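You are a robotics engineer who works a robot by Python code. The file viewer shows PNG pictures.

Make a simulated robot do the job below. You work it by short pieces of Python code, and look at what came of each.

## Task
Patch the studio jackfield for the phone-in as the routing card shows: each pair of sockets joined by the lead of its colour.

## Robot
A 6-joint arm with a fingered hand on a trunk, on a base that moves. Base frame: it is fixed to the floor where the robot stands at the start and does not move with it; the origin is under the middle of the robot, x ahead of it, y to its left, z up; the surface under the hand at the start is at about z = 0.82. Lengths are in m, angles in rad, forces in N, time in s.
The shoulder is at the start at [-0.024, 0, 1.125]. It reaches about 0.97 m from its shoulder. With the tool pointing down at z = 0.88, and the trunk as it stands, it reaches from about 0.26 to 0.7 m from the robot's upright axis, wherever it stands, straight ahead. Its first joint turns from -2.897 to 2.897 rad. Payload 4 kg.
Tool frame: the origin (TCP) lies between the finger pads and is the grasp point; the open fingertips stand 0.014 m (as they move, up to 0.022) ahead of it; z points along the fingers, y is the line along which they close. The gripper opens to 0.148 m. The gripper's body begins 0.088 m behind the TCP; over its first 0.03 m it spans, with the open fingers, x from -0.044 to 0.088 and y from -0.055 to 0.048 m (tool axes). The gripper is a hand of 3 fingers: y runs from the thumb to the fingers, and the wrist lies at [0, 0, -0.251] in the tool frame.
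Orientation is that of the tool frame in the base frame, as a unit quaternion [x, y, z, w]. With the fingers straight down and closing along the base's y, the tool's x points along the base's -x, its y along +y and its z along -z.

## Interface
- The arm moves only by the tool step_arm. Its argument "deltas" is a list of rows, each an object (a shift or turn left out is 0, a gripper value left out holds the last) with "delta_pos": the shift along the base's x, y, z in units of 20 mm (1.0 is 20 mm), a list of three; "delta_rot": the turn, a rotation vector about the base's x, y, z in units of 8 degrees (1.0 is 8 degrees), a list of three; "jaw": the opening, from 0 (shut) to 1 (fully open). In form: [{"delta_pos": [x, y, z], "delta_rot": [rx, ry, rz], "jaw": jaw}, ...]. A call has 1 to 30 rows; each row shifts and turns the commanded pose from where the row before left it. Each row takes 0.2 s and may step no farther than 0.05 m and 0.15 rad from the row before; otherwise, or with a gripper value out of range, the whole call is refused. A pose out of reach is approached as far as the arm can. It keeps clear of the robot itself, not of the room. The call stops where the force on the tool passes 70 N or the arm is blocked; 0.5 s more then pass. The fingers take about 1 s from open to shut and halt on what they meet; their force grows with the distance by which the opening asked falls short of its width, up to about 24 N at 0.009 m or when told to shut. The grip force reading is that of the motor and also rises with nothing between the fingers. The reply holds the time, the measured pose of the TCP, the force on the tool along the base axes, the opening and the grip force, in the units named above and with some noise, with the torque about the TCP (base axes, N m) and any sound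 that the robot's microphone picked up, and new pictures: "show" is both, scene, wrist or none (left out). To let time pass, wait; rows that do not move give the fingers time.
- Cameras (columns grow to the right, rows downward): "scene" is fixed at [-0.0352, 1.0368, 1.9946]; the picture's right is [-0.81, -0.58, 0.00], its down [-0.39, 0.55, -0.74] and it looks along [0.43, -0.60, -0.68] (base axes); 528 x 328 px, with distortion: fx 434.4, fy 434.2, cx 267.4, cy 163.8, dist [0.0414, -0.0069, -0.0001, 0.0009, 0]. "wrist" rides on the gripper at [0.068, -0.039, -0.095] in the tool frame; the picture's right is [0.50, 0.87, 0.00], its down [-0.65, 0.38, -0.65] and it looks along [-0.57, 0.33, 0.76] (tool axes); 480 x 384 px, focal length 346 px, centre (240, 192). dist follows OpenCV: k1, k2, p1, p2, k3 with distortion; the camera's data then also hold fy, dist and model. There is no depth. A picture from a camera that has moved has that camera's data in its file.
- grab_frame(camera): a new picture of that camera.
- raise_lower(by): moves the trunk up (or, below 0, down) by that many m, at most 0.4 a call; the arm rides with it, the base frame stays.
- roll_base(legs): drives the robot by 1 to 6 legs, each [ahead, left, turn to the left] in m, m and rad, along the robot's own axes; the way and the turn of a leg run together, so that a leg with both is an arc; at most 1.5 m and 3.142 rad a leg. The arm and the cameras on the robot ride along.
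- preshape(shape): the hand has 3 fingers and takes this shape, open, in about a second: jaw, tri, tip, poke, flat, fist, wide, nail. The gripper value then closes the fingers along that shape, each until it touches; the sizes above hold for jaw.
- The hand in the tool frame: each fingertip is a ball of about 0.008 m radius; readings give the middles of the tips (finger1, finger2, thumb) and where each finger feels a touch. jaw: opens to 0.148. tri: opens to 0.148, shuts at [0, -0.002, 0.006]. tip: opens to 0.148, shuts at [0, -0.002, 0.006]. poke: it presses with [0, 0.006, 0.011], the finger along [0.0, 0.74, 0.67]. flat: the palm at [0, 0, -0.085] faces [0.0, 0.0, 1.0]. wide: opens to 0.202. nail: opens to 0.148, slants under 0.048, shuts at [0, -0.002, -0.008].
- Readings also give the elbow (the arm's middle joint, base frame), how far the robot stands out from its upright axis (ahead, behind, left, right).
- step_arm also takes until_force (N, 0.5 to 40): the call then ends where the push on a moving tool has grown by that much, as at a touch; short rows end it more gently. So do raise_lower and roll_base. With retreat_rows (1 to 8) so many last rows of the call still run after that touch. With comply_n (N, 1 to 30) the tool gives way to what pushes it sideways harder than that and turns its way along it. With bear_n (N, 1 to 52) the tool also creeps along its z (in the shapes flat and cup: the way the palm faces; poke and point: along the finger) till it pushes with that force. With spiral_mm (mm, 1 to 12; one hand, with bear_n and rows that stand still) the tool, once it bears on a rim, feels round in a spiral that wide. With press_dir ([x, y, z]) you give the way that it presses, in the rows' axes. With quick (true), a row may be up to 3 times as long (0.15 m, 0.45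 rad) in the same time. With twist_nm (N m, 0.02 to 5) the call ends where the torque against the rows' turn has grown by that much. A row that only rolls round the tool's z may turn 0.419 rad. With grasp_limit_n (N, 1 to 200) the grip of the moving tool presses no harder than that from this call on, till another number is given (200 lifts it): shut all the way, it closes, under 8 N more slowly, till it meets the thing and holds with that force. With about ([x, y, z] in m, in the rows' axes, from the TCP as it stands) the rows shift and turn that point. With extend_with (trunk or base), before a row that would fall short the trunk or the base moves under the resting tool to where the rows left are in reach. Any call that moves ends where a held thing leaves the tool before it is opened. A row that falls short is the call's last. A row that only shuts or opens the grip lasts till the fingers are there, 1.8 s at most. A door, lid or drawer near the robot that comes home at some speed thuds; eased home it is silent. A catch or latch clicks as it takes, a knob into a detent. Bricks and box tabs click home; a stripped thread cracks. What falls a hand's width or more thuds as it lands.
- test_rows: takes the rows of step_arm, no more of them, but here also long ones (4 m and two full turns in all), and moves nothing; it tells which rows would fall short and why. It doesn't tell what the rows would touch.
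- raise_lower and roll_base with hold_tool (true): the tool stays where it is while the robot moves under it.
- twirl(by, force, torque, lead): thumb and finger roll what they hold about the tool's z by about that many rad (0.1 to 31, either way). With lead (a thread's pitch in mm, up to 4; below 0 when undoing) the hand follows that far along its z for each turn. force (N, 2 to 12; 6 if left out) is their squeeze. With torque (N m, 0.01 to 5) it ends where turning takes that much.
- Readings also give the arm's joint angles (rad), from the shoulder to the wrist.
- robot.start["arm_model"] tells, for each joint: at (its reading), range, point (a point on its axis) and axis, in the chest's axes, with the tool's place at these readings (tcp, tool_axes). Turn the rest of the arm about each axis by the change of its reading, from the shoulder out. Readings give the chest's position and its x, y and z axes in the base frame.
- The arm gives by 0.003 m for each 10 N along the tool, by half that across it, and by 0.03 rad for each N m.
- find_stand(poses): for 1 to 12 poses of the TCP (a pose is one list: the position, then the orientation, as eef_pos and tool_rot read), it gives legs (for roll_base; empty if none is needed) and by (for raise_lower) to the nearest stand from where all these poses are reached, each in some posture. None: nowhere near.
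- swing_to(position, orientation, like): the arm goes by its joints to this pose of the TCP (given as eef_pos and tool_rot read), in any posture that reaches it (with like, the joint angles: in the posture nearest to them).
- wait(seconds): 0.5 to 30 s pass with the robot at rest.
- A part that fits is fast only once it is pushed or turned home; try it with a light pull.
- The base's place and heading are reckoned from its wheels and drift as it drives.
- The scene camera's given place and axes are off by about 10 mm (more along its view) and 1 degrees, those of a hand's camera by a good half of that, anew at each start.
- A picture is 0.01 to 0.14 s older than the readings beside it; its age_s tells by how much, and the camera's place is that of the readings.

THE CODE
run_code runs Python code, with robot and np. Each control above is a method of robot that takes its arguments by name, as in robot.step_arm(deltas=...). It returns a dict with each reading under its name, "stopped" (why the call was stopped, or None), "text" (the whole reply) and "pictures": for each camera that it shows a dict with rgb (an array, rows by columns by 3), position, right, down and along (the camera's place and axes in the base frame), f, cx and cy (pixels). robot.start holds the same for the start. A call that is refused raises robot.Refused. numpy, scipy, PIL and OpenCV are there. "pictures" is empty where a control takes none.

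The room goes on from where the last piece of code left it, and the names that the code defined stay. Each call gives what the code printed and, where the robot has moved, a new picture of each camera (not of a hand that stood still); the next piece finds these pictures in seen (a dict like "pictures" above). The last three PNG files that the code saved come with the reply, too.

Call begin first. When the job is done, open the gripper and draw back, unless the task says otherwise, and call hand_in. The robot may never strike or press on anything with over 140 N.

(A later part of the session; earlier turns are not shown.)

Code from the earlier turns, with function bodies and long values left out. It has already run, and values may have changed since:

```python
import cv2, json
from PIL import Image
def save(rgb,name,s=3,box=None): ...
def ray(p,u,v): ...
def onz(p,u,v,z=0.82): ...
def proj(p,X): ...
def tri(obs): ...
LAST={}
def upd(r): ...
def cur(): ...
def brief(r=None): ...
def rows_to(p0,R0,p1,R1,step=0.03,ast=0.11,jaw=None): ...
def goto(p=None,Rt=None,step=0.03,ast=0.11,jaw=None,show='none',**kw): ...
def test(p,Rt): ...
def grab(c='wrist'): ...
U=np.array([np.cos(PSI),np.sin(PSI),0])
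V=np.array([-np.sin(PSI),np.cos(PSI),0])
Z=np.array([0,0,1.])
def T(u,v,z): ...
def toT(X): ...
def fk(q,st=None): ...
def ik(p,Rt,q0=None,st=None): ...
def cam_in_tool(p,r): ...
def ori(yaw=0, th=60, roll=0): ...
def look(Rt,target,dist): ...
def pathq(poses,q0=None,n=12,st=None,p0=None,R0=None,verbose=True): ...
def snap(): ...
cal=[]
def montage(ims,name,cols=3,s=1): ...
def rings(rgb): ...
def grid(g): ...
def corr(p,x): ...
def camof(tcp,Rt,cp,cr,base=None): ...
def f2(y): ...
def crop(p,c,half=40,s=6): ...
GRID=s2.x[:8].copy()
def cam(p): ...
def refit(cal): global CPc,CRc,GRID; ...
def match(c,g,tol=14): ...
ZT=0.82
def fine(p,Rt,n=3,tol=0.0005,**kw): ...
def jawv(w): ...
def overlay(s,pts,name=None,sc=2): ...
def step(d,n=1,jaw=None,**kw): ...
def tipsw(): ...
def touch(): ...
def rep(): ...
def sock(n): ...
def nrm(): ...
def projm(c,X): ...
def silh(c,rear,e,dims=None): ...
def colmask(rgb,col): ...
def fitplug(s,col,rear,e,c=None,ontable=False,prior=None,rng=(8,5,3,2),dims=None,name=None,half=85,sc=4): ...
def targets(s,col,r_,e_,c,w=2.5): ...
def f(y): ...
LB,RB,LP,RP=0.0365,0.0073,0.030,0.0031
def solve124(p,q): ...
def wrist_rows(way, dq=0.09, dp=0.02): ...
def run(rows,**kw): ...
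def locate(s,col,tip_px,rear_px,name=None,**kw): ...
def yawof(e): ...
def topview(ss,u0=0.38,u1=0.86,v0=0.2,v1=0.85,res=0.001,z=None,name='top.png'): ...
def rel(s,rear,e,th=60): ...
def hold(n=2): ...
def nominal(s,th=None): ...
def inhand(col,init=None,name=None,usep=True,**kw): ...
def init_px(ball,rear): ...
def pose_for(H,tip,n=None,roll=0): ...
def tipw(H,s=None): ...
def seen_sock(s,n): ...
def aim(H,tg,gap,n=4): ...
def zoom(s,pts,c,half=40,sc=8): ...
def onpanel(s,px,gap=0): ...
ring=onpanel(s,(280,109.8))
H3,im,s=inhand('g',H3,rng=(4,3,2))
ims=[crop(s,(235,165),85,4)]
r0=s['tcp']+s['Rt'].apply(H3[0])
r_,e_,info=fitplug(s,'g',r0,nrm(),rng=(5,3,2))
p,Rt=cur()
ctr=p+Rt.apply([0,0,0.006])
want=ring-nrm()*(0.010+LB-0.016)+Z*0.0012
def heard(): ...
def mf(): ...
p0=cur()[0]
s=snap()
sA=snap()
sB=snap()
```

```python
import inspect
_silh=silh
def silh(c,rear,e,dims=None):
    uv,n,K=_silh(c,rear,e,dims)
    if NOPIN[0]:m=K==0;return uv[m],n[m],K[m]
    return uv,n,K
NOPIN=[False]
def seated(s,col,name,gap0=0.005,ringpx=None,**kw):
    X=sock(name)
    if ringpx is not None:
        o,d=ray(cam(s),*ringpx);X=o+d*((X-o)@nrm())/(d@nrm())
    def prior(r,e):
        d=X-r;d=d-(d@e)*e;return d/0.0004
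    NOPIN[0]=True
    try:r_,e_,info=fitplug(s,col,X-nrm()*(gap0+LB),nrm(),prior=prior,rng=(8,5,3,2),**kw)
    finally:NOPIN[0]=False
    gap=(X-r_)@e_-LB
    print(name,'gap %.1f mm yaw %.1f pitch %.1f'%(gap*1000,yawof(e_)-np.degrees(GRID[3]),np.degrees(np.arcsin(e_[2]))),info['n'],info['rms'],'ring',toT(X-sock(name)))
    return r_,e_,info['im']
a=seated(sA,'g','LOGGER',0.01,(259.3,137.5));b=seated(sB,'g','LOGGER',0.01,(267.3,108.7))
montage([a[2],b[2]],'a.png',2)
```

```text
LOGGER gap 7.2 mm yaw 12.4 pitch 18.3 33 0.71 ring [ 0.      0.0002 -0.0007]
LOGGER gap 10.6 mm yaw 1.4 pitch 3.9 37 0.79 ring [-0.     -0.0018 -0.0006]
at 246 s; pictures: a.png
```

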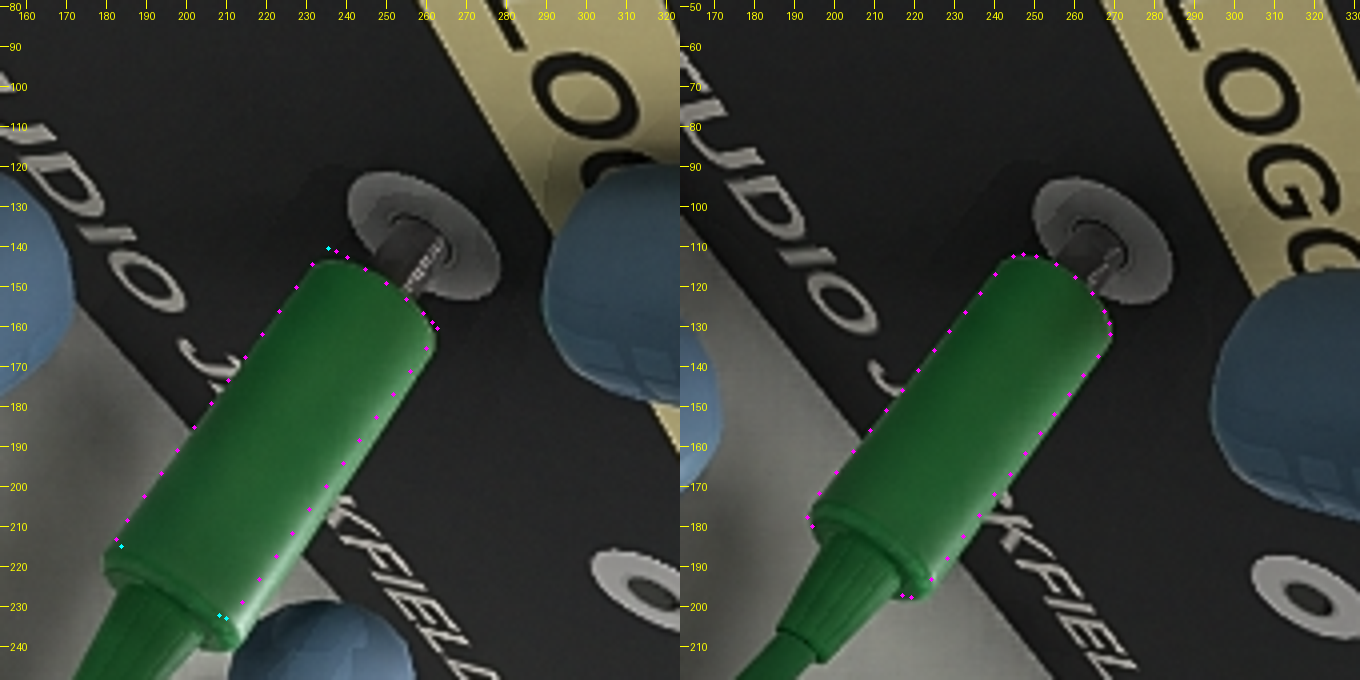

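```python
def colmask(rgb,col):
    h=cv2.cvtColor(rgb,cv2.COLOR_RGB2HSV).astype(int);H,S_,V_=h[...,0],h[...,1],h[...,2]
    if col=='g':return (H>45)&(H<80)&(S_>50)&(V_>25)
    if col=='r':return ((H<8)|(H>170))&(S_>70)&(V_>35)
    if col=='y':return (H>17)&(H<33)&(S_>130)&(V_>45)
    if col=='b':return (H>106)&(H<122)&(S_>165)&(V_>35)
    if col=='f':return (H>92)&(H<112)&(S_>60)&(S_<165)&(V_>25)
a=seated(sA,'g','LOGGER',0.011,(259.3,137.5));b=seated(sB,'g','LOGGER',0.011,(267.3,108.7))
yw=np.degrees(GRID[3]);R9=ori(yw,88)
tg=sock('LOGGER');ctr=tg-nrm()*(0.011+LB-0.012)-Z*0.001
pT=ctr-R9.apply([0,0,0.006])
print(pathq([(pT-nrm()*0.005+Z*0.005,R9),(pT,R9),(pT+nrm()*0.012,R9)]))
goto(pT-nrm()*0.005+Z*0.003,R9,ast=0.05);step(Z*0,1,jaw=jawv(0.028));fine(pT,R9)
s=snap();rep();overlay(s,[tg,ctr,ctr-nrm()*0.012],'a.png',2)
```

```text
LOGGER gap 11.2 mm yaw -1.3 pitch -1.6 35 0.45 ring [ 0.      0.0002 -0.0007]
LOGGER gap 13.7 mm yaw -4.4 pitch -5.7 37 0.41 ring [-0.     -0.0018 -0.0006]
[0.7564 0.5357 0.9042] q [-0.11  1.09  0.    1.53  0.12 -1.15  0.99] min|q6| 0.31 margin 0.86 err 0.0000 jump 0.14
[0.7614 0.5357 0.8992] q [-0.11  1.11  0.    1.5   0.12 -1.14  0.99] min|q6| 1.14 margin 0.86 err 0.0000 jump 0.00
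[0.7734 0.5356 0.8992] q [-0.11  1.12  0.    1.45  0.12 -1.11  0.98] min|q6| 1.11 margin 0.87 err 0.0000 jump 0.00
(np.True_, array([-0.1083,  1.1249,  0.    ,  1.4508,  0.1204, -1.1062,  0.9826]))
w 0.0277 gf 0.1 F [-0.34, 0.37, 0.07] z 0.8994 tips [[0.0195, 0.0109, 0.0066], [-0.0191, 0.0111, 0.006], [0.0003, -0.0224, 0.0057]] [] [0.9215 0.8882 0.8883] None
at 253 s; pictures: scene, wrist, a.png
```

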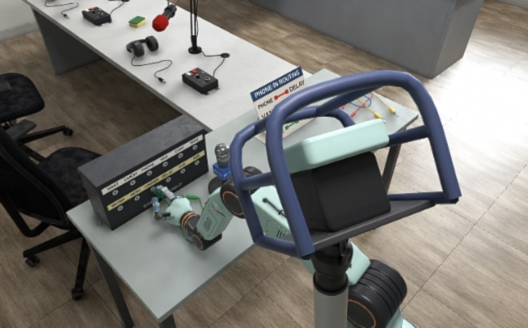

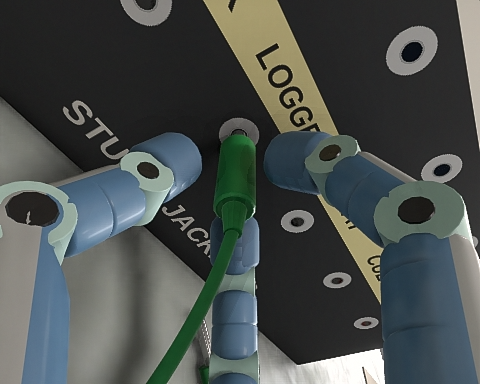

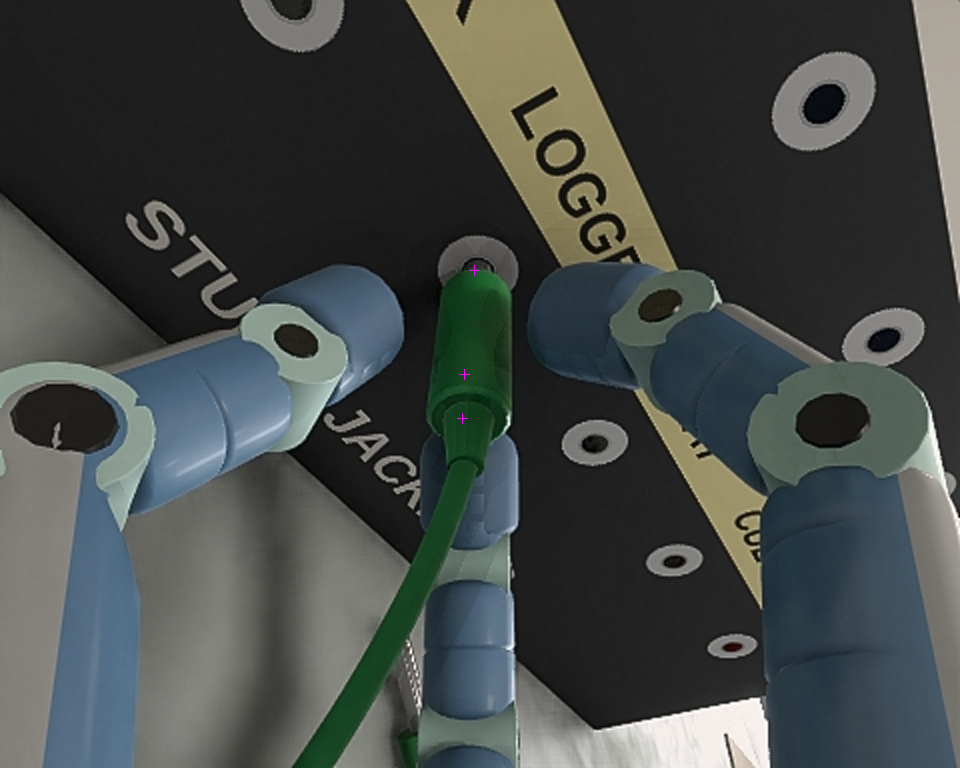

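```python
step(Z*0.001,1)
step(Z*0,1,jaw=0.0);hold(3);rep();print(mf(),LAST['wrist_torque'])
p0=cur()[0];ims=[]
for i in range(12):
    F=mf();lat=(F[1]*V+F[2]*Z)*0.0003
    r=upd(robot.step_arm(deltas=[{'delta_pos':list((nrm()*0.002+lat)/2/0.02)}]*2+[{}]*3));F=mf()
    print(toT(cur()[0]-p0),F,toT(np.array(LAST['wrist_torque'])),LAST['grip_force'],heard(),r['stopped'])
    if i%3==2:ims.append(crop(snap(),(235,165),60,4))
    if F[0]<-24 or r['stopped'] or heard():break
ims.append(crop(snap(),(235,165),60,4));montage(ims,'a.png',4);rep()
```

```text
w 0.0103 gf 24.3 F [2.22, 0.94, 0.05] z 0.8999 tips [[0.0116, 0.0068, 0.0051], [-0.0111, 0.0061, 0.005], [-0.0005, -0.0108, 0.0048]] ['touch: [[0.0074, 0.0041, 0.0056], [-0.006, 0.0034, 0.0044], [0.0, -0.0069, 0.0046]]'] [0.9132 0.8932 0.8939] None
[2.0329 1.2959 0.05  ] [0.01, 0.03, 0.02]
[0.0003 0.0001 0.0003] [-2.7352  0.6443  0.12  ] [0.0181 0.0132 0.02  ] 24.2 [] None
[0.0009 0.0002 0.0002] [-7.9998  0.9535  0.31  ] [0.0181 0.0132 0.09  ] 24.3 [] None
[ 0.002   0.0004 -0.0006] [-10.5929   1.2364   0.01  ] [-0.0147 -0.0329  0.06  ] 24.1 [] None
[0.0039 0.0009 0.0001] [-9.0596  0.6227 -0.31  ] [-0.0065 -0.0214  0.03  ] 23.6 [] None
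[ 0.0054  0.0008 -0.0019] [-7.3708  0.4105  0.08  ] [-0.0263 -0.0247  0.08  ] 24.2 [] None
[ 0.0078 -0.0002 -0.0008] [-8.6104  0.4246 -0.04  ] [-0.023   0.0164  0.07  ] 23.8 [] None
[0.0118 0.0041 0.0027] [-6.4806  8.0041  3.68  ] [ 0.0132 -0.0181  0.08  ] 24.0 [] None
[0.0121 0.0045 0.0027] [-8.3695  2.605   2.16  ] [ 0.0083 -0.0493  0.04  ] 24.2 [] None
[0.0138 0.0051 0.0027] [-9.0403  0.8694  1.21  ] [ 0.0033 -0.0197  0.    ] 24.1 ['heard: snap'] None
[0.0183 0.0083 0.    ] [-2.3836  5.2366 -1.63  ] [0.0032 0.0411 0.03  ] 24.0 [] stopped in row 5: the held thing left the tool; the commanded pose is now the measured one
w 0.0001 gf 9.2 F [0.58, 5.6, -2.73] z 0.8992 tips [[0.008, 0.0014, 0.0066], [-0.0099, -0.0015, 0.0061], [0.0, -0.0102, 0.0074]] ['touch: [[0.0044, 0.0017, 0.0068], [-0.0054, -0.0008, 0.0074], -]'] [0.9066 0.8897 0.8938] None
at 271 s; pictures: scene, wrist, a.png
```

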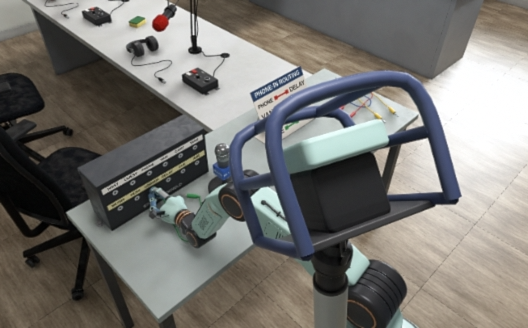

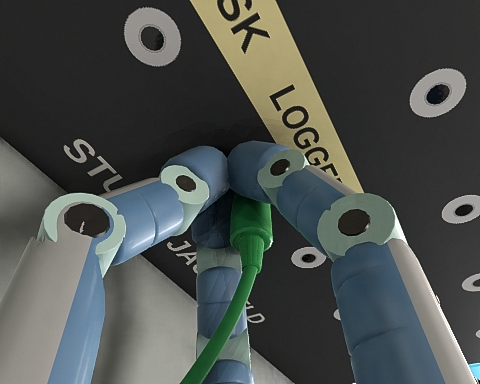

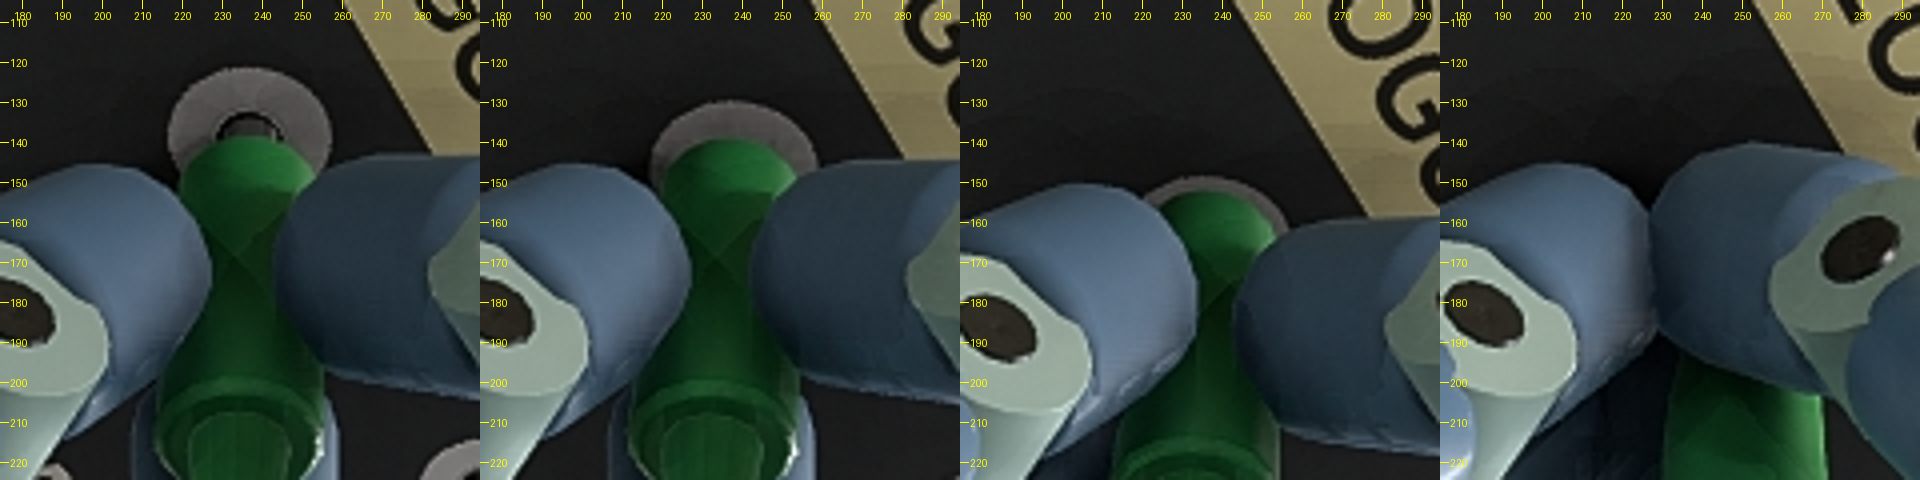

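```python
step(-V*0.005,2,jaw=jawv(0.05));hold();rep()
step(-nrm()*0.03+Z*0.01,5);hold()
sA=snap()
goto(sock('LOGGER')-nrm()*0.075+Z*0.025+V*0.0,ori(-15,62),ast=0.06,jaw=jawv(0.06));sB=snap()
a=seated(sA,'g','LOGGER',0.001);b=seated(sB,'g','LOGGER',0.001)
montage([a[2],b[2]],'a.png',2);brief()
```

```text
w 0.0523 gf 0.0 F [-0.08, -0.12, 0.03] z 0.9003 tips [[0.0292, 0.0169, 0.0065], [-0.029, 0.0164, 0.0049], [-0.0004, -0.0332, 0.0061]] [] [0.9338 0.8832 0.8832] None
LOGGER gap 5.2 mm yaw -2.0 pitch -1.7 36 0.35 ring [0. 0. 0.]
LOGGER gap 5.0 mm yaw -3.9 pitch -5.4 37 0.32 ring [0. 0. 0.]
stop: None | pos [0.8056, 0.407, 0.9237] F [-0.2, 0.5, 0.6] w 0.0613 gf 0.1 q [-0.211, 0.822, 0.0, 1.614, 0.778, -0.616, 0.579] | []
at 277 s; pictures: scene, wrist, a.png
```

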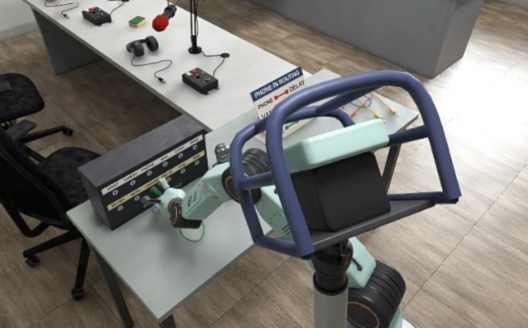

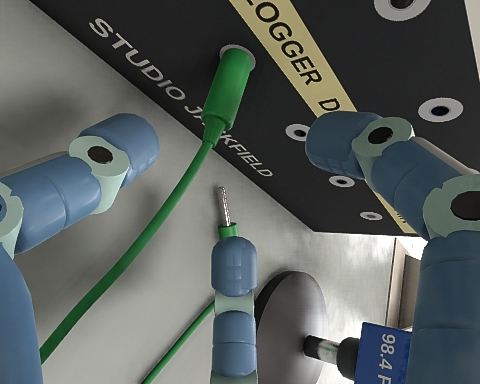

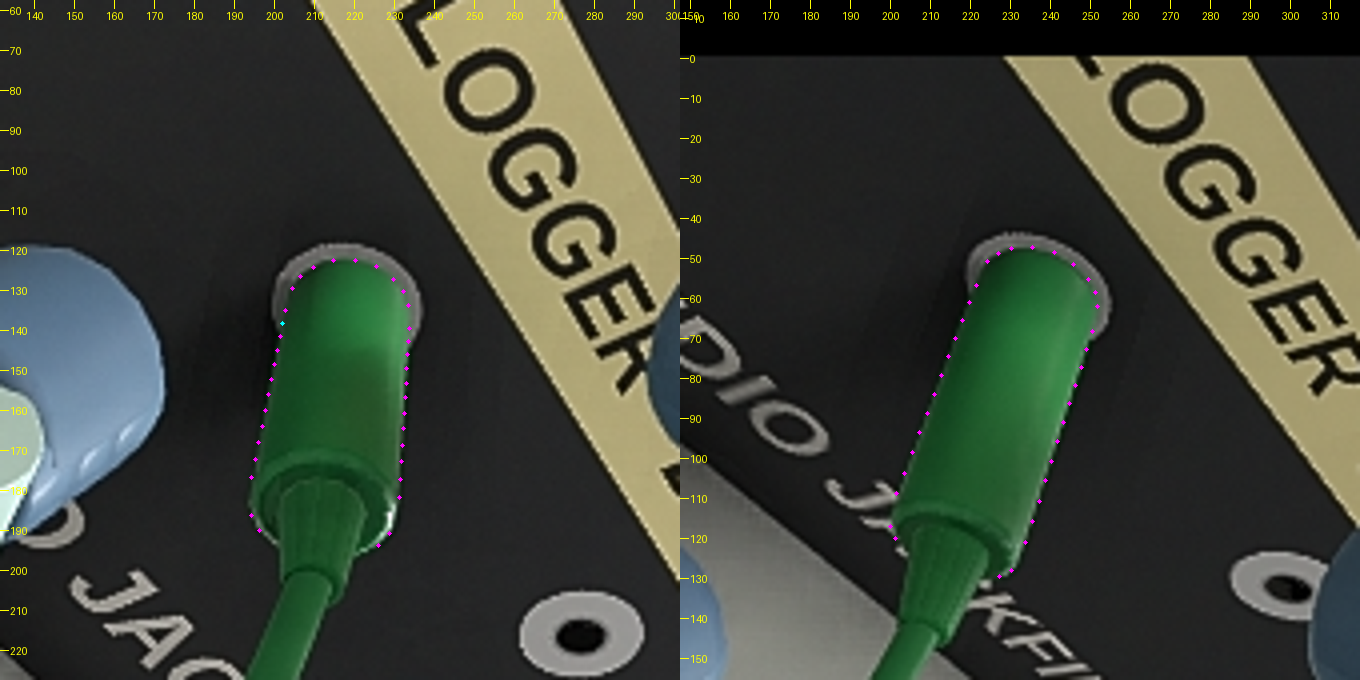

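```python
def backpose(name,gap,s_=-0.010):
    R9=ori(np.degrees(GRID[3]),88);ctr=sock(name)-nrm()*(gap+LB-s_);return ctr-R9.apply([0,0,0.006]),R9
pT,R9=backpose('LOGGER',0.001)
goto(pT-nrm()*0.005,R9,ast=0.06,jaw=jawv(0.04));fine(pT,R9)
step(Z*0,1,jaw=jawv(0.009));hold();rep()
ims=[crop(snap(),(235,165),70,4)];p0=cur()[0]
for i in range(9):
    r=upd(robot.step_arm(deltas=[{'delta_pos':list((nrm()*0.002)/2/0.02)}]*2+[{}]*3));F=mf()
    print(toT(cur()[0]-p0),F,LAST['width'],LAST['grip_force'],heard(),r['stopped'])
    if F[0]<-13 or r['stopped'] or heard():break
ims.append(crop(snap(),(235,165),70,4));rep()
step(-nrm()*0.008,4);step(Z*0,1,jaw=jawv(0.04));hold();ims.append(crop(snap(),(235,165),70,4));montage(ims,'a.png',3)
```

```text
w 0.0125 gf 5.6 F [-2.07, -0.01, -0.09] z 0.9013 tips [[0.0068, 0.0041, 0.003], [-0.0067, 0.0042, 0.0027], [-0.0006, -0.0107, 0.004]] ['touch: [[0.0028, 0.0006, 0.0057], [-0.0029, 0.0005, 0.0059], [0.0012, -0.0041, 0.0061]]'] [0.9091 0.8975 0.8953] None
[ 0.0004 -0.0004  0.0001] [-4.93    0.7307  0.33  ] 0.0123 4.6 [] None
[ 0.0031 -0.0001 -0.0004] [-9.9342  0.6376 -0.15  ] 0.0109 5.1 [] None
[ 0.0043  0.0001 -0.0005] [-11.3263   0.4739   0.08  ] 0.0111 6.0 [] None
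[ 0.0062  0.0009 -0.0004] [-12.8129   0.6898   1.2   ] 0.0108 4.9 [] None
[ 0.0062  0.0004 -0.0007] [-11.2134   0.7667   0.01  ] 0.0105 3.9 [] None
[ 0.0064  0.0005 -0.0006] [-16.9759  -0.0018  -0.37  ] 0.0105 4.1 [] None
w 0.0105 gf 3.9 F [-16.31, 2.84, -0.27] z 0.9008 tips [[0.0074, 0.0031, 0.0023], [-0.0069, 0.0046, 0.0025], [0.0004, -0.0111, 0.005]] ['touch: [[0.0028, 0.0009, 0.0071], [-0.0042, 0.0015, 0.0086], [0.0011, -0.0061, 0.0074]]'] [0.9087 0.897  0.8954] None
at 295 s; pictures: scene, wrist, a.png
```

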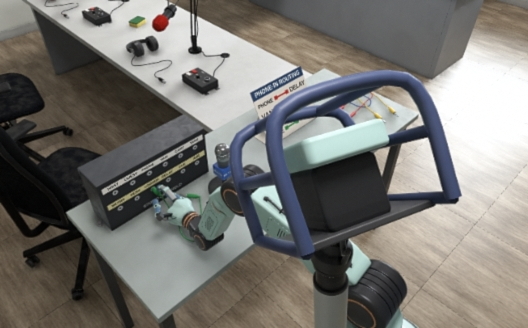

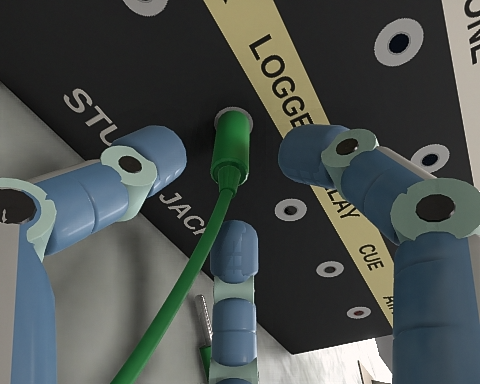

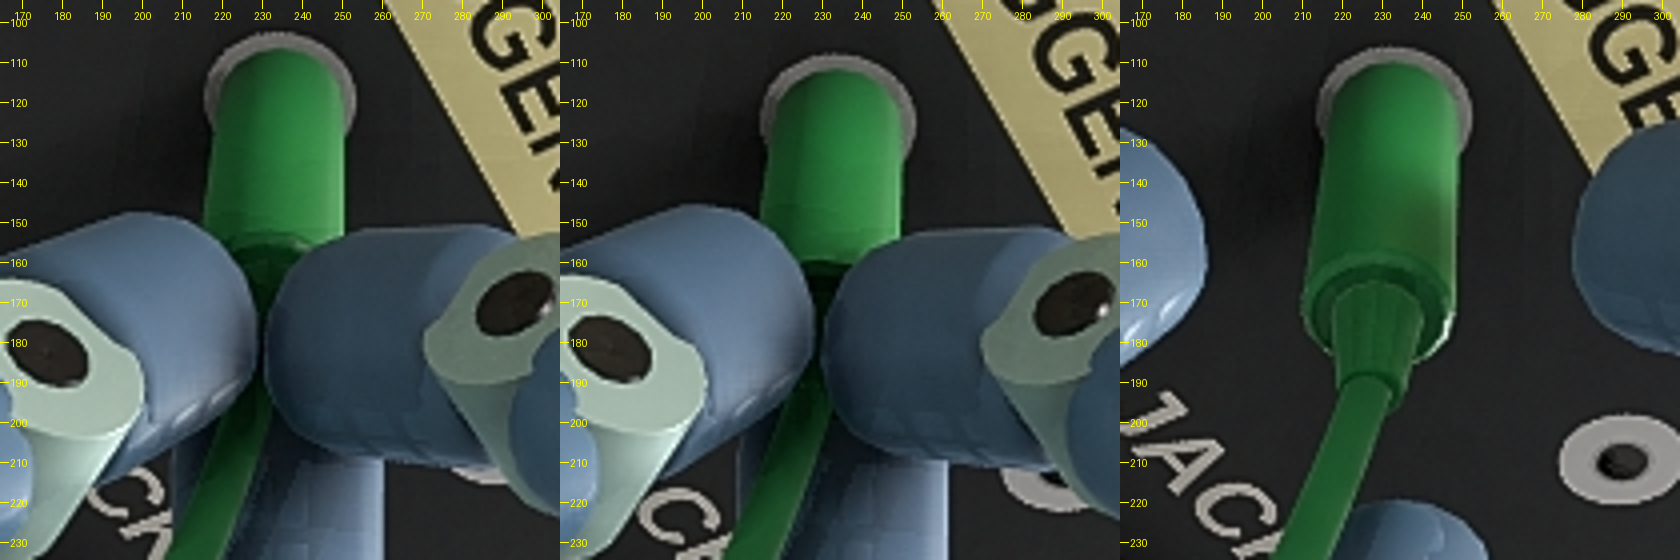

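```python
step(-nrm()*0.02+Z*0.02,4,jaw=jawv(0.06))
goto(T(0.68,0.53,1.0),ori(0,65));
goto(T(0.58,0.52,1.02),ori(0,60),jaw=1.0);m1=snap()
goto(T(0.53,0.43,1.06),ori(0,65));m2=snap()
montage([crop(m1,(330,270),150,3),crop(m2,(300,200),150,3)],'a.png',2);brief()
```

```text
stop: None | pos [0.5937, 0.3358, 1.0585] F [0.0, 0.0, 0.1] w 0.1481 gf 0.1 q [0.152, 0.192, 0.0, 2.407, -0.225, -0.728, 1.164] | []
at 300 s; pictures: scene, wrist, a.png
```

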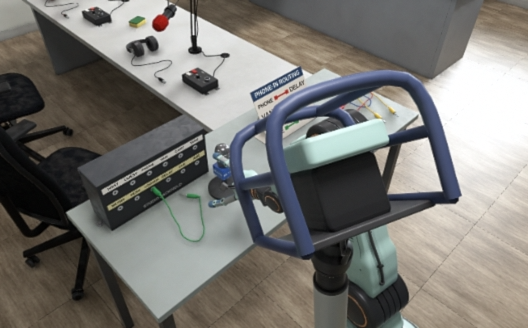

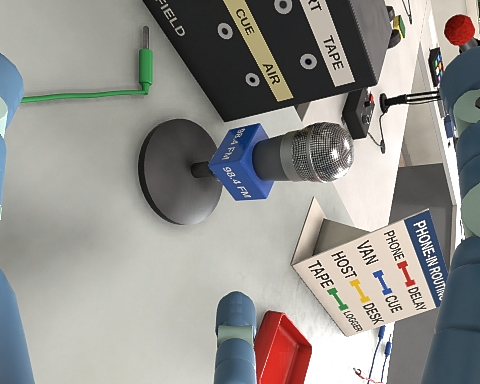

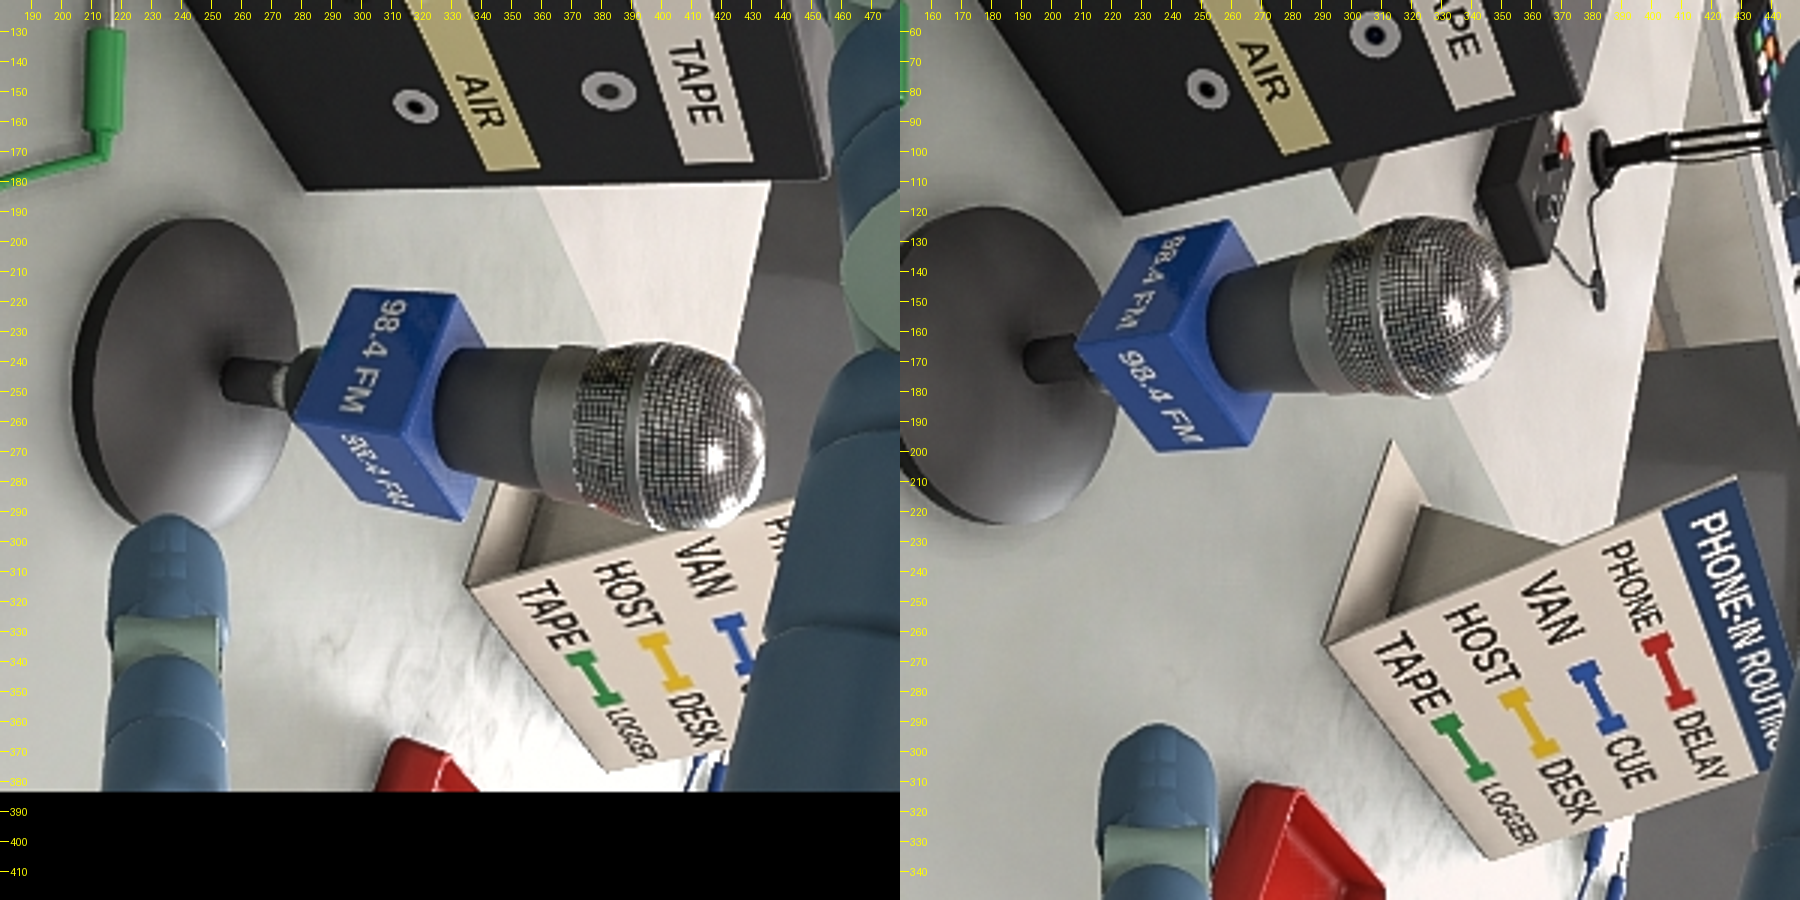

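```python
M1,M2,M5=cam(m1),cam(m2),cam(cal[5])
hd=tri([(M1,404,265),(M2,323,152),(M5,70,338)]);print('head',toT(hd[0]),hd[1],'r',30.5/346*np.linalg.norm(hd[0]-M1['position'])*0.93,30/346*np.linalg.norm(hd[0]-M2['position'])*.97)
a=tri([(M1,256,246),(M2,194,169),(M5,79,226)]);print('stem',toT(a[0]),a[1])
for n,o in dict(flagtop1=((331.5,217.5),(258.5,123)),flagtop2=((333,293),(265.5,198)),flagtop3=((313,263),(239.5,162)),flagbot=((277,260),(208,165)),card=((334.5,314),(290,264)),cardb=((382.5,377),(347,336))).items():
    a=tri([(M1,*o[0]),(M2,*o[1])]);print(n,toT(a[0]),a[1])
print(toT(onz(M2,314,196,ZT)),toT(onz(M2,268,311,ZT+0.025)),toT(onz(M2,283,312,ZT+0.025)))
topview([m1,m2],v0=0.0,v1=0.7)
```

```text
head [0.6851 0.3138 1.0097] [0.0022, 0.0006, 0.0018] r 0.02773314586045978 0.026770491418223432
stem [0.6834 0.3168 0.8516] [0.0008, 0.0014, 0.0022]
flagtop1 [0.7111 0.3412 0.945 ] [0.001, 0.001]
flagtop2 [0.6576 0.2878 0.9445] [0.0003, 0.0003]
flagtop3 [0.6612 0.3365 0.9411] [0.0008, 0.0008]
flagbot [0.656  0.3425 0.9069] [0.0001, 0.0001]
card [0.7319 0.0291 0.8254] [0.0008, 0.0008]
cardb [ 0.725  -0.2543  0.8354] [0.0002, 0.0002]
[0.899  0.0175 0.82  ] [0.6244 0.0753 0.845 ] [0.6419 0.0358 0.845 ]
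at 300 s; pictures: top.png
```

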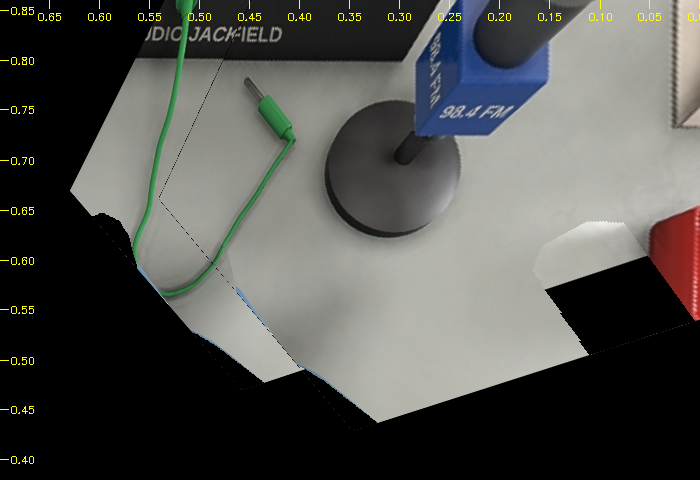

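```python
MIC0=T(0.6845,0.3145,1.0097);MIC1=T(0.70,0.17,1.0097)
for th in(15,25,30,35):
    for roll in(0,-60,-120):
        Rm=ori(-18,th,roll);out=[]
        for X in(MIC0+Z*0.07,MIC0-Z*0.01,MIC1-Z*0.01,MIC1+Z*0.07):
            q,e=ik(X,Rm,[0.2,.7,0,1.0,0,.7,0]);out.append((q[[3,4,5,6]].round(2).tolist(),round(e,3)))
        if roll==0:print(th,roll,out)
print(LAST['text'])
```

```text
15 0 [([0.83, 0.01, 1.17, 1.13], np.float64(0.0)), ([0.98, 0.01, 0.98, 1.14], np.float64(0.0)), ([0.21, 0.08, 1.35, 0.94], np.float64(0.005)), ([0.21, 0.08, 1.43, 0.94], np.float64(0.018))]
25 0 [([1.15, -0.02, 0.83, 1.15], np.float64(0.0)), ([1.25, -0.02, 0.65, 1.16], np.float64(0.0)), ([0.84, 0.13, 0.85, 0.88], np.float64(0.0)), ([0.68, 0.12, 1.05, 0.9], np.float64(0.0))]
30 0 [([1.27, -0.04, 0.67, 1.17], np.float64(0.0)), ([1.36, -0.05, 0.49, 1.19], np.float64(0.0)), ([1.01, 0.17, 0.67, 0.84], np.float64(0.0)), ([0.89, 0.15, 0.85, 0.87], np.float64(0.0))]
35 0 [([1.38, -0.07, 0.51, 1.2], np.float64(0.0)), ([1.46, -0.11, 0.34, 1.25], np.float64(0.0)), ([1.14, 0.24, 0.5, 0.77], np.float64(0.0)), ([1.04, 0.19, 0.67, 0.83], np.float64(0.0))]
clock: 299.8
eef_pos: [0.5937, 0.3358, 1.0585]
tool_rot: [0.831, 0.151, 0.503, 0.182]
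force: [0.0, 0.0, 0.1]
mean force: [0.34, 0.18, 0.23]
wrist_torque: [0.02, 0.02, 0.0]
width: 0.1481
grip_force: 0.1
shape: tri
fingertips: [[0.0713, 0.0411, 0.0064], [-0.0712, 0.0411, 0.0062], [-0.0003, -0.0823, 0.0063]]
joint angles: [0.152, 0.192, 0.0, 2.407, -0.225, -0.728, 1.164]
elbow: [0.2076, 0.4326, 1.4663]
joints allow a turn about the tool's z of: [1.745, -4.189]
trunk travel left (down, up): [-0.275, 0.042]
robot x, y, heading: [0.0799, 0.4734, -0.176]
stands out: [0.577, 0.278, 0.356, 0.26]
chest position: [0.0287, 0.4822, 1.1282]
chest axes: [[0.9762, -0.1721, -0.1322], [0.1737, 0.9848, 0.0001], [0.1302, -0.023, 0.9912]]
at 300 s; pictures: none, as the robot has not moved
```

```python
def switch(p,Rt,branch,mid=None):
    q,e=ik(p,Rt,[0,.6,0,1.6,0,.6*branch,1.0]);assert e<1e-4 and q[5]*branch>0.2,(q,e)
    rows,poses=wrist_rows([(p,q[4:])]);print('switch to',q.round(2),len(rows),robot.test_rows(deltas=rows[:30])['text'].split('\n')[0])
    run(rows);print(LAST['joint angles'])
step(Z*0,1,jaw=jawv(0.09))
Rm=ori(-18,25)
goto(T(0.58,0.40,1.12))
switch(T(0.60,0.38,1.12),Rm,+1)
zt=Rm.apply([0,0,1]);pG=MIC0-Z*0.004-zt*0.006
goto(pG-zt*0.08,Rm);s=snap();im1=overlay(s,[MIC0])
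goto(pG,Rm,step=0.01,until_force=3);fine(pG,Rm,until_force=3);s=snap();rep();montage([im1,overlay(s,[MIC0])],'a.png',2,0.8)
```

```text
switch to [ 0.13  0.3   0.    1.54 -0.09  0.74  1.28] 14 every row is in reach
[0.127, 0.309, 0.0, 1.529, -0.091, 0.745, 1.286]
w 0.0894 gf 0.0 F [0.32, 0.45, 0.02] z 1.011 tips [[0.0455, 0.0262, 0.006], [-0.0464, 0.0259, 0.0045], [-0.0009, -0.0526, 0.0055]] [] [1.0279 0.9955 0.9944] None
at 313 s; pictures: scene, wrist, a.png
```

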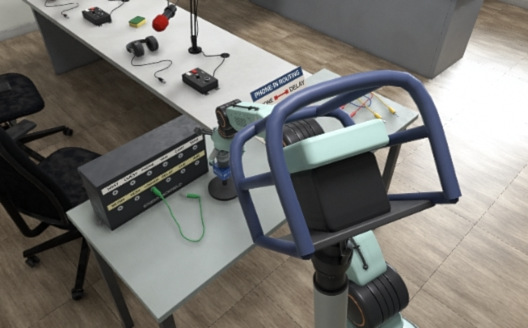

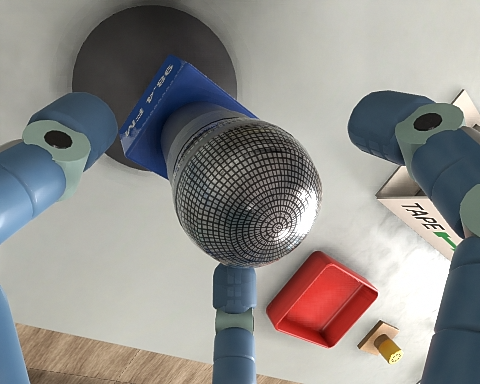

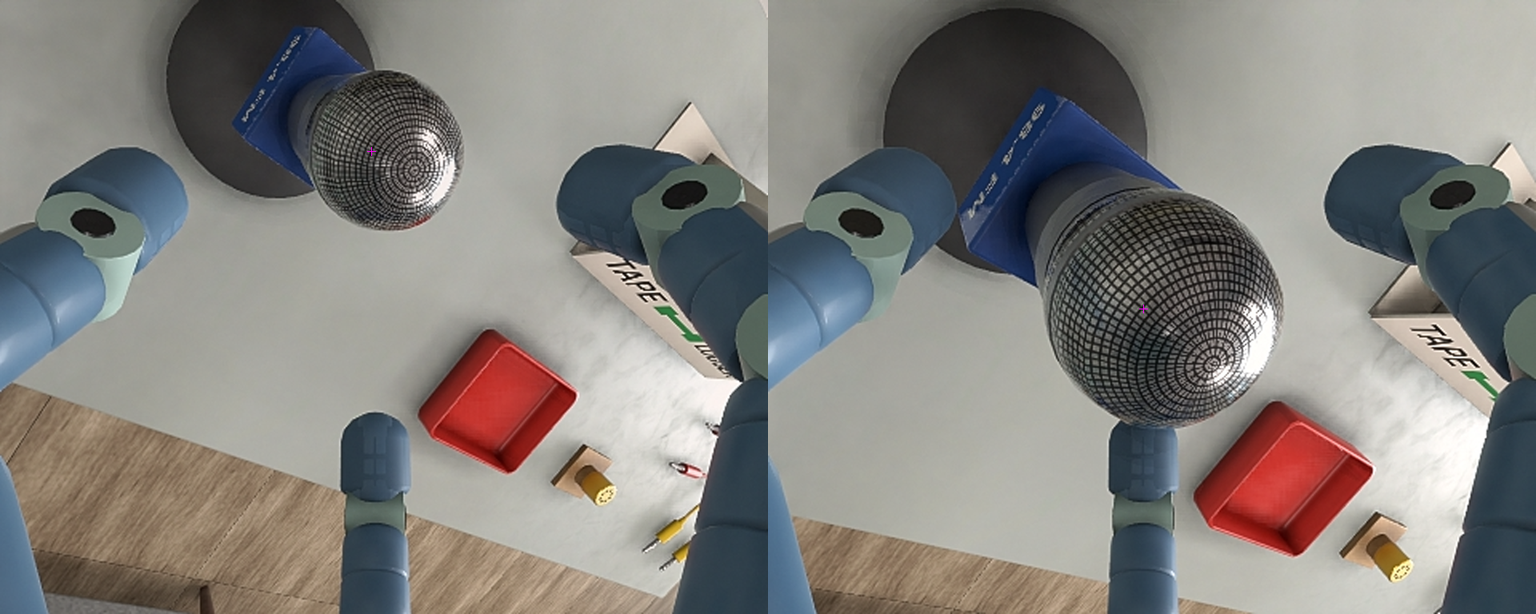

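```python
hd=tri([(M1,404,265),(M2,323,152),(M5,70,338),(cam(s),247,192)]);print(toT(hd[0]),hd[1])
o,d=ray(cam(s),246,191);X=o+d*((hd[0]-o)@d);print(toT(X));MIC0=np.r_[X[:2],1.01]
pG=MIC0-Z*0.016-zt*0.006
fine(pG,Rm,until_force=3,step=0.005)
step(Z*0,1,jaw=jawv(0.062));rep()
step(Z*0,1,jaw=0.0,grasp_limit_n=6);hold(3);rep();print(mf())
step(Z*0,1,jaw=0.0,grasp_limit_n=18);hold(3);rep();print(mf())
step(Z*0.008,8);hold(3);rep();print(mf())
```

```text
[0.6868 0.3109 1.0087] [0.0022, 0.0013, 0.0021, 0.0011]
[0.6872 0.3104 1.009 ]
w 0.0594 gf 0.0 F [0.19, -0.11, -0.15] z 1.0002 tips [[0.0327, 0.0188, 0.0059], [-0.0332, 0.0192, 0.0061], [-0.0001, -0.0375, 0.0065]] [] [1.0108 0.9866 0.9863] None
w 0.0483 gf 6.0 F [0.71, -0.15, -0.28] z 0.9999 tips [[0.0295, 0.0175, 0.0063], [-0.0273, 0.0158, 0.0052], [-0.0004, -0.0311, 0.006]] ['touch: [[0.0241, 0.015, 0.0034], [-0.0219, 0.0133, 0.0063], [-0.0003, -0.0255, 0.0067]]'] [1.0087 0.9885 0.9877] None
[ 0.7251 -0.0299 -0.28  ]
w 0.0476 gf 17.8 F [0.7, -1.25, -0.37] z 0.9989 tips [[0.028, 0.0172, 0.0055], [-0.027, 0.0163, 0.0054], [-0.0005, -0.0299, 0.0055]] ['touch: [[0.0242, 0.0158, 0.004], [-0.0225, 0.0127, 0.006], [0.0004, -0.0245, 0.0061]]'] [1.0077 0.9876 0.9875] None
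[ 0.898  -1.1163 -0.37  ]
w 0.0453 gf 17.9 F [-1.12, -0.55, -22.76] z 1.0018 tips [[0.0258, 0.0157, 0.0062], [-0.0288, 0.0145, 0.0059], [-0.0001, -0.032, 0.0057]] ['touch: [[0.0225, 0.0146, 0.0044], [-0.0245, 0.011, 0.0056], [-0.0002, -0.026, 0.0073]]'] [1.0087 0.9892 0.9899] None
[ -1.013   -0.7285 -22.76  ]
at 323 s; pictures: scene, wrist
```

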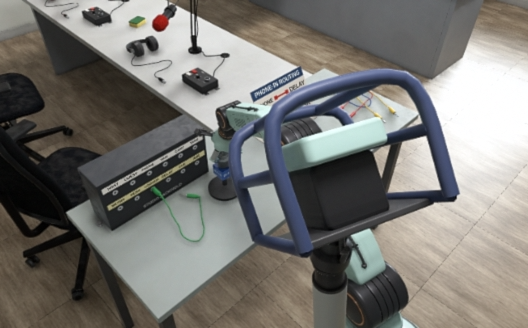

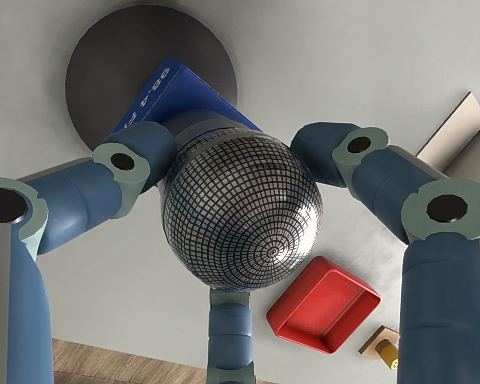

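```python
step(-Z*0.0075,4);hold();print(mf())
step(Z*0,1,jaw=jawv(0.085),grasp_limit_n=200);hold();rep()
s=snap();im1=overlay(s,[MIC0])
step(-zt*0.09,6);rep()
s=snap();montage([im1,overlay(s,[MIC0])],'a.png',2,0.8)
```

```text
[ -1.7265  -2.5119 -10.78  ]
w 0.0853 gf 0.1 F [0.12, 0.22, 0.01] z 0.9983 tips [[0.0436, 0.0255, 0.007], [-0.0436, 0.0243, 0.0058], [0.0001, -0.0504, 0.006]] [] [1.0134 0.9822 0.9822] None
w 0.0853 gf 0.0 F [-0.6, 0.6, -0.3] z 1.0803 tips [[0.0436, 0.0255, 0.007], [-0.0436, 0.0243, 0.0058], [0.0001, -0.0504, 0.006]] [] [1.0954 1.0642 1.0642] None
at 330 s; pictures: scene, wrist, a.png
```

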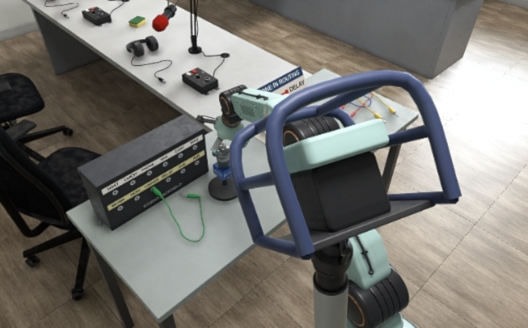

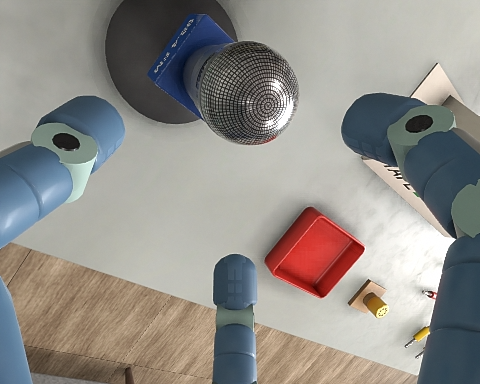

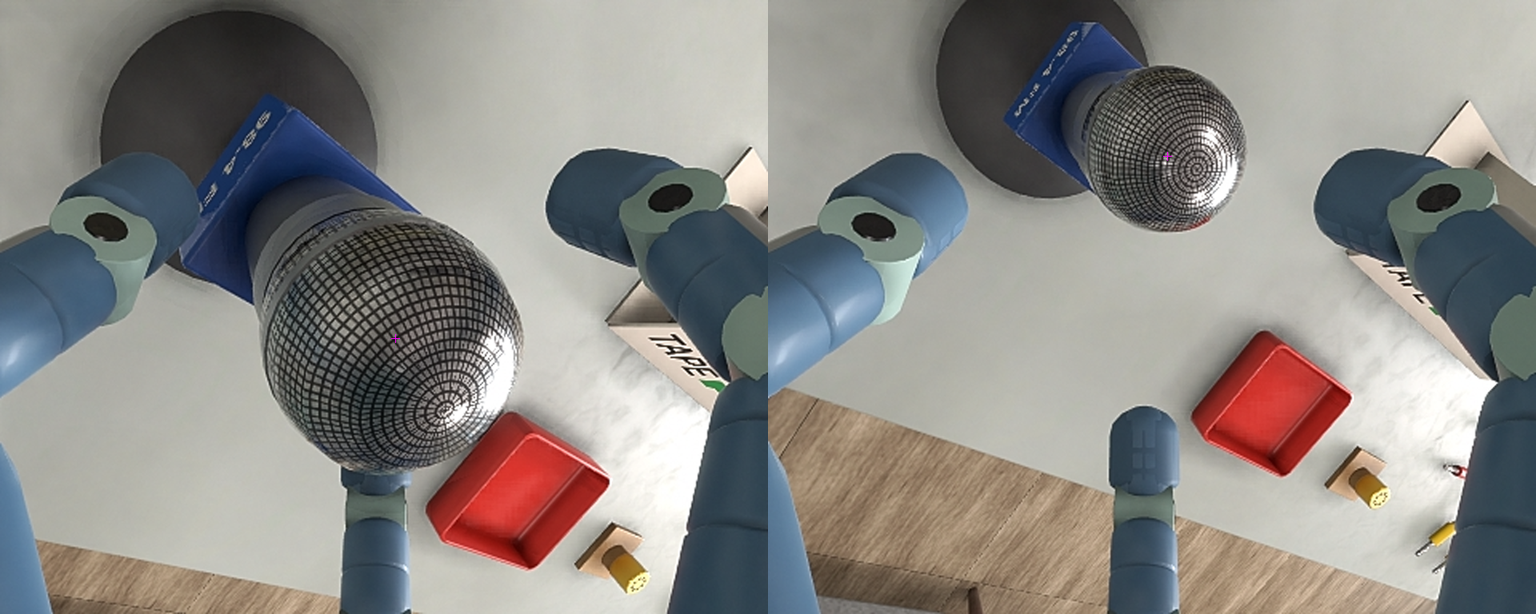

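```python
goto(T(0.60,0.45,1.12),ori(0,25),jaw=1.0)
Rv=ori(0,15,0);goto(look(Rv,T(0.64,0.49,ZT),0.36),Rv);s=snap();print(toT(s['tcp']),LAST['joint angles'])
topview([s],v0=0.25,v1=0.75,res=0.0007)
```

```text
[0.6711 0.6279 1.0095] [-0.244, 0.728, 0.0, 1.087, -0.105, 0.939, 1.326]
at 333 s; pictures: scene, wrist, top.png
```

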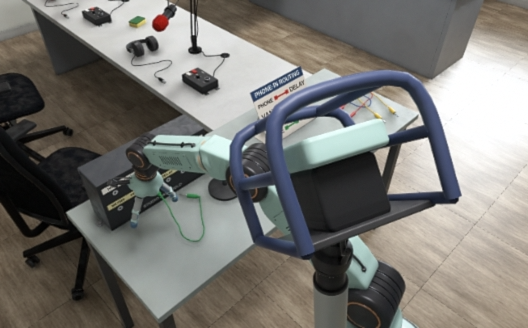

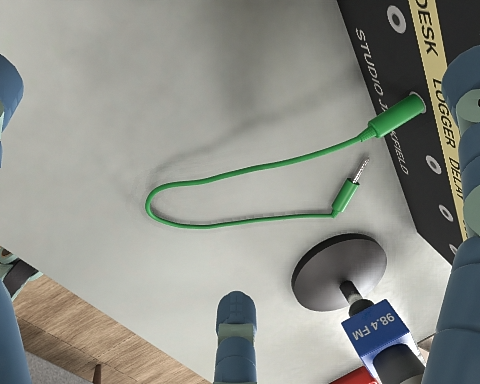

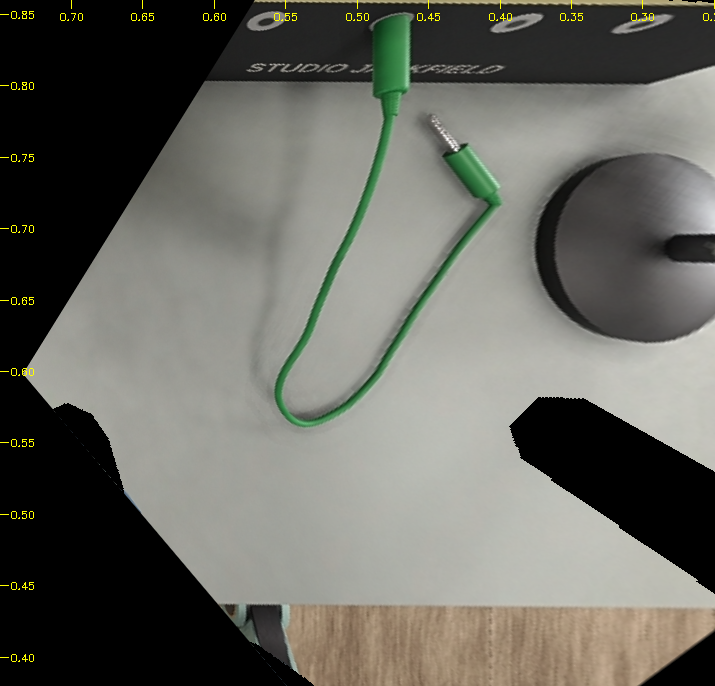

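```python
step(Z*0,1,jaw=0.02)
Rv=ori(0,10,0)
goto(T(0.607,0.526,0.95),Rv);goto(T(0.607,0.526,0.85),Rv,step=0.015,until_force=3)
step(-Z*0.02,14,until_force=1.5);rep();zt0=cur()[0][2]
step(Z*0.001,1);ims=[snap()['rgb']]
for i in range(3):
    step(-U*0.025,10,until_force=4);hold();print(toT(cur()[0]),mf(),LAST['stopped']);ims.append(snap()['rgb'])
montage(ims,'a.png',4)
```

```text
w 0.0032 gf 0.1 F [0.8, 0.4, 0.5] z 0.8371 tips [[0.0076, 0.0055, 0.0059], [-0.0082, 0.0049, 0.0065], [-0.0002, -0.0099, 0.0055]] [] [0.8329 0.8299 0.8308] stopped in row 14: the force on the tool changed by as much as was asked; the commanded pose now lies on the row's line, as far along as the tool got
[0.5812 0.5276 0.8379] [-0.2019 -0.1861 -0.08  ] None
[0.5561 0.5285 0.8378] [ 1.4112 -0.3706  0.41  ] None
[0.5317 0.5287 0.8377] [ 3.2093 -0.1486  1.81  ] None
at 359 s; pictures: scene, wrist, a.png
```

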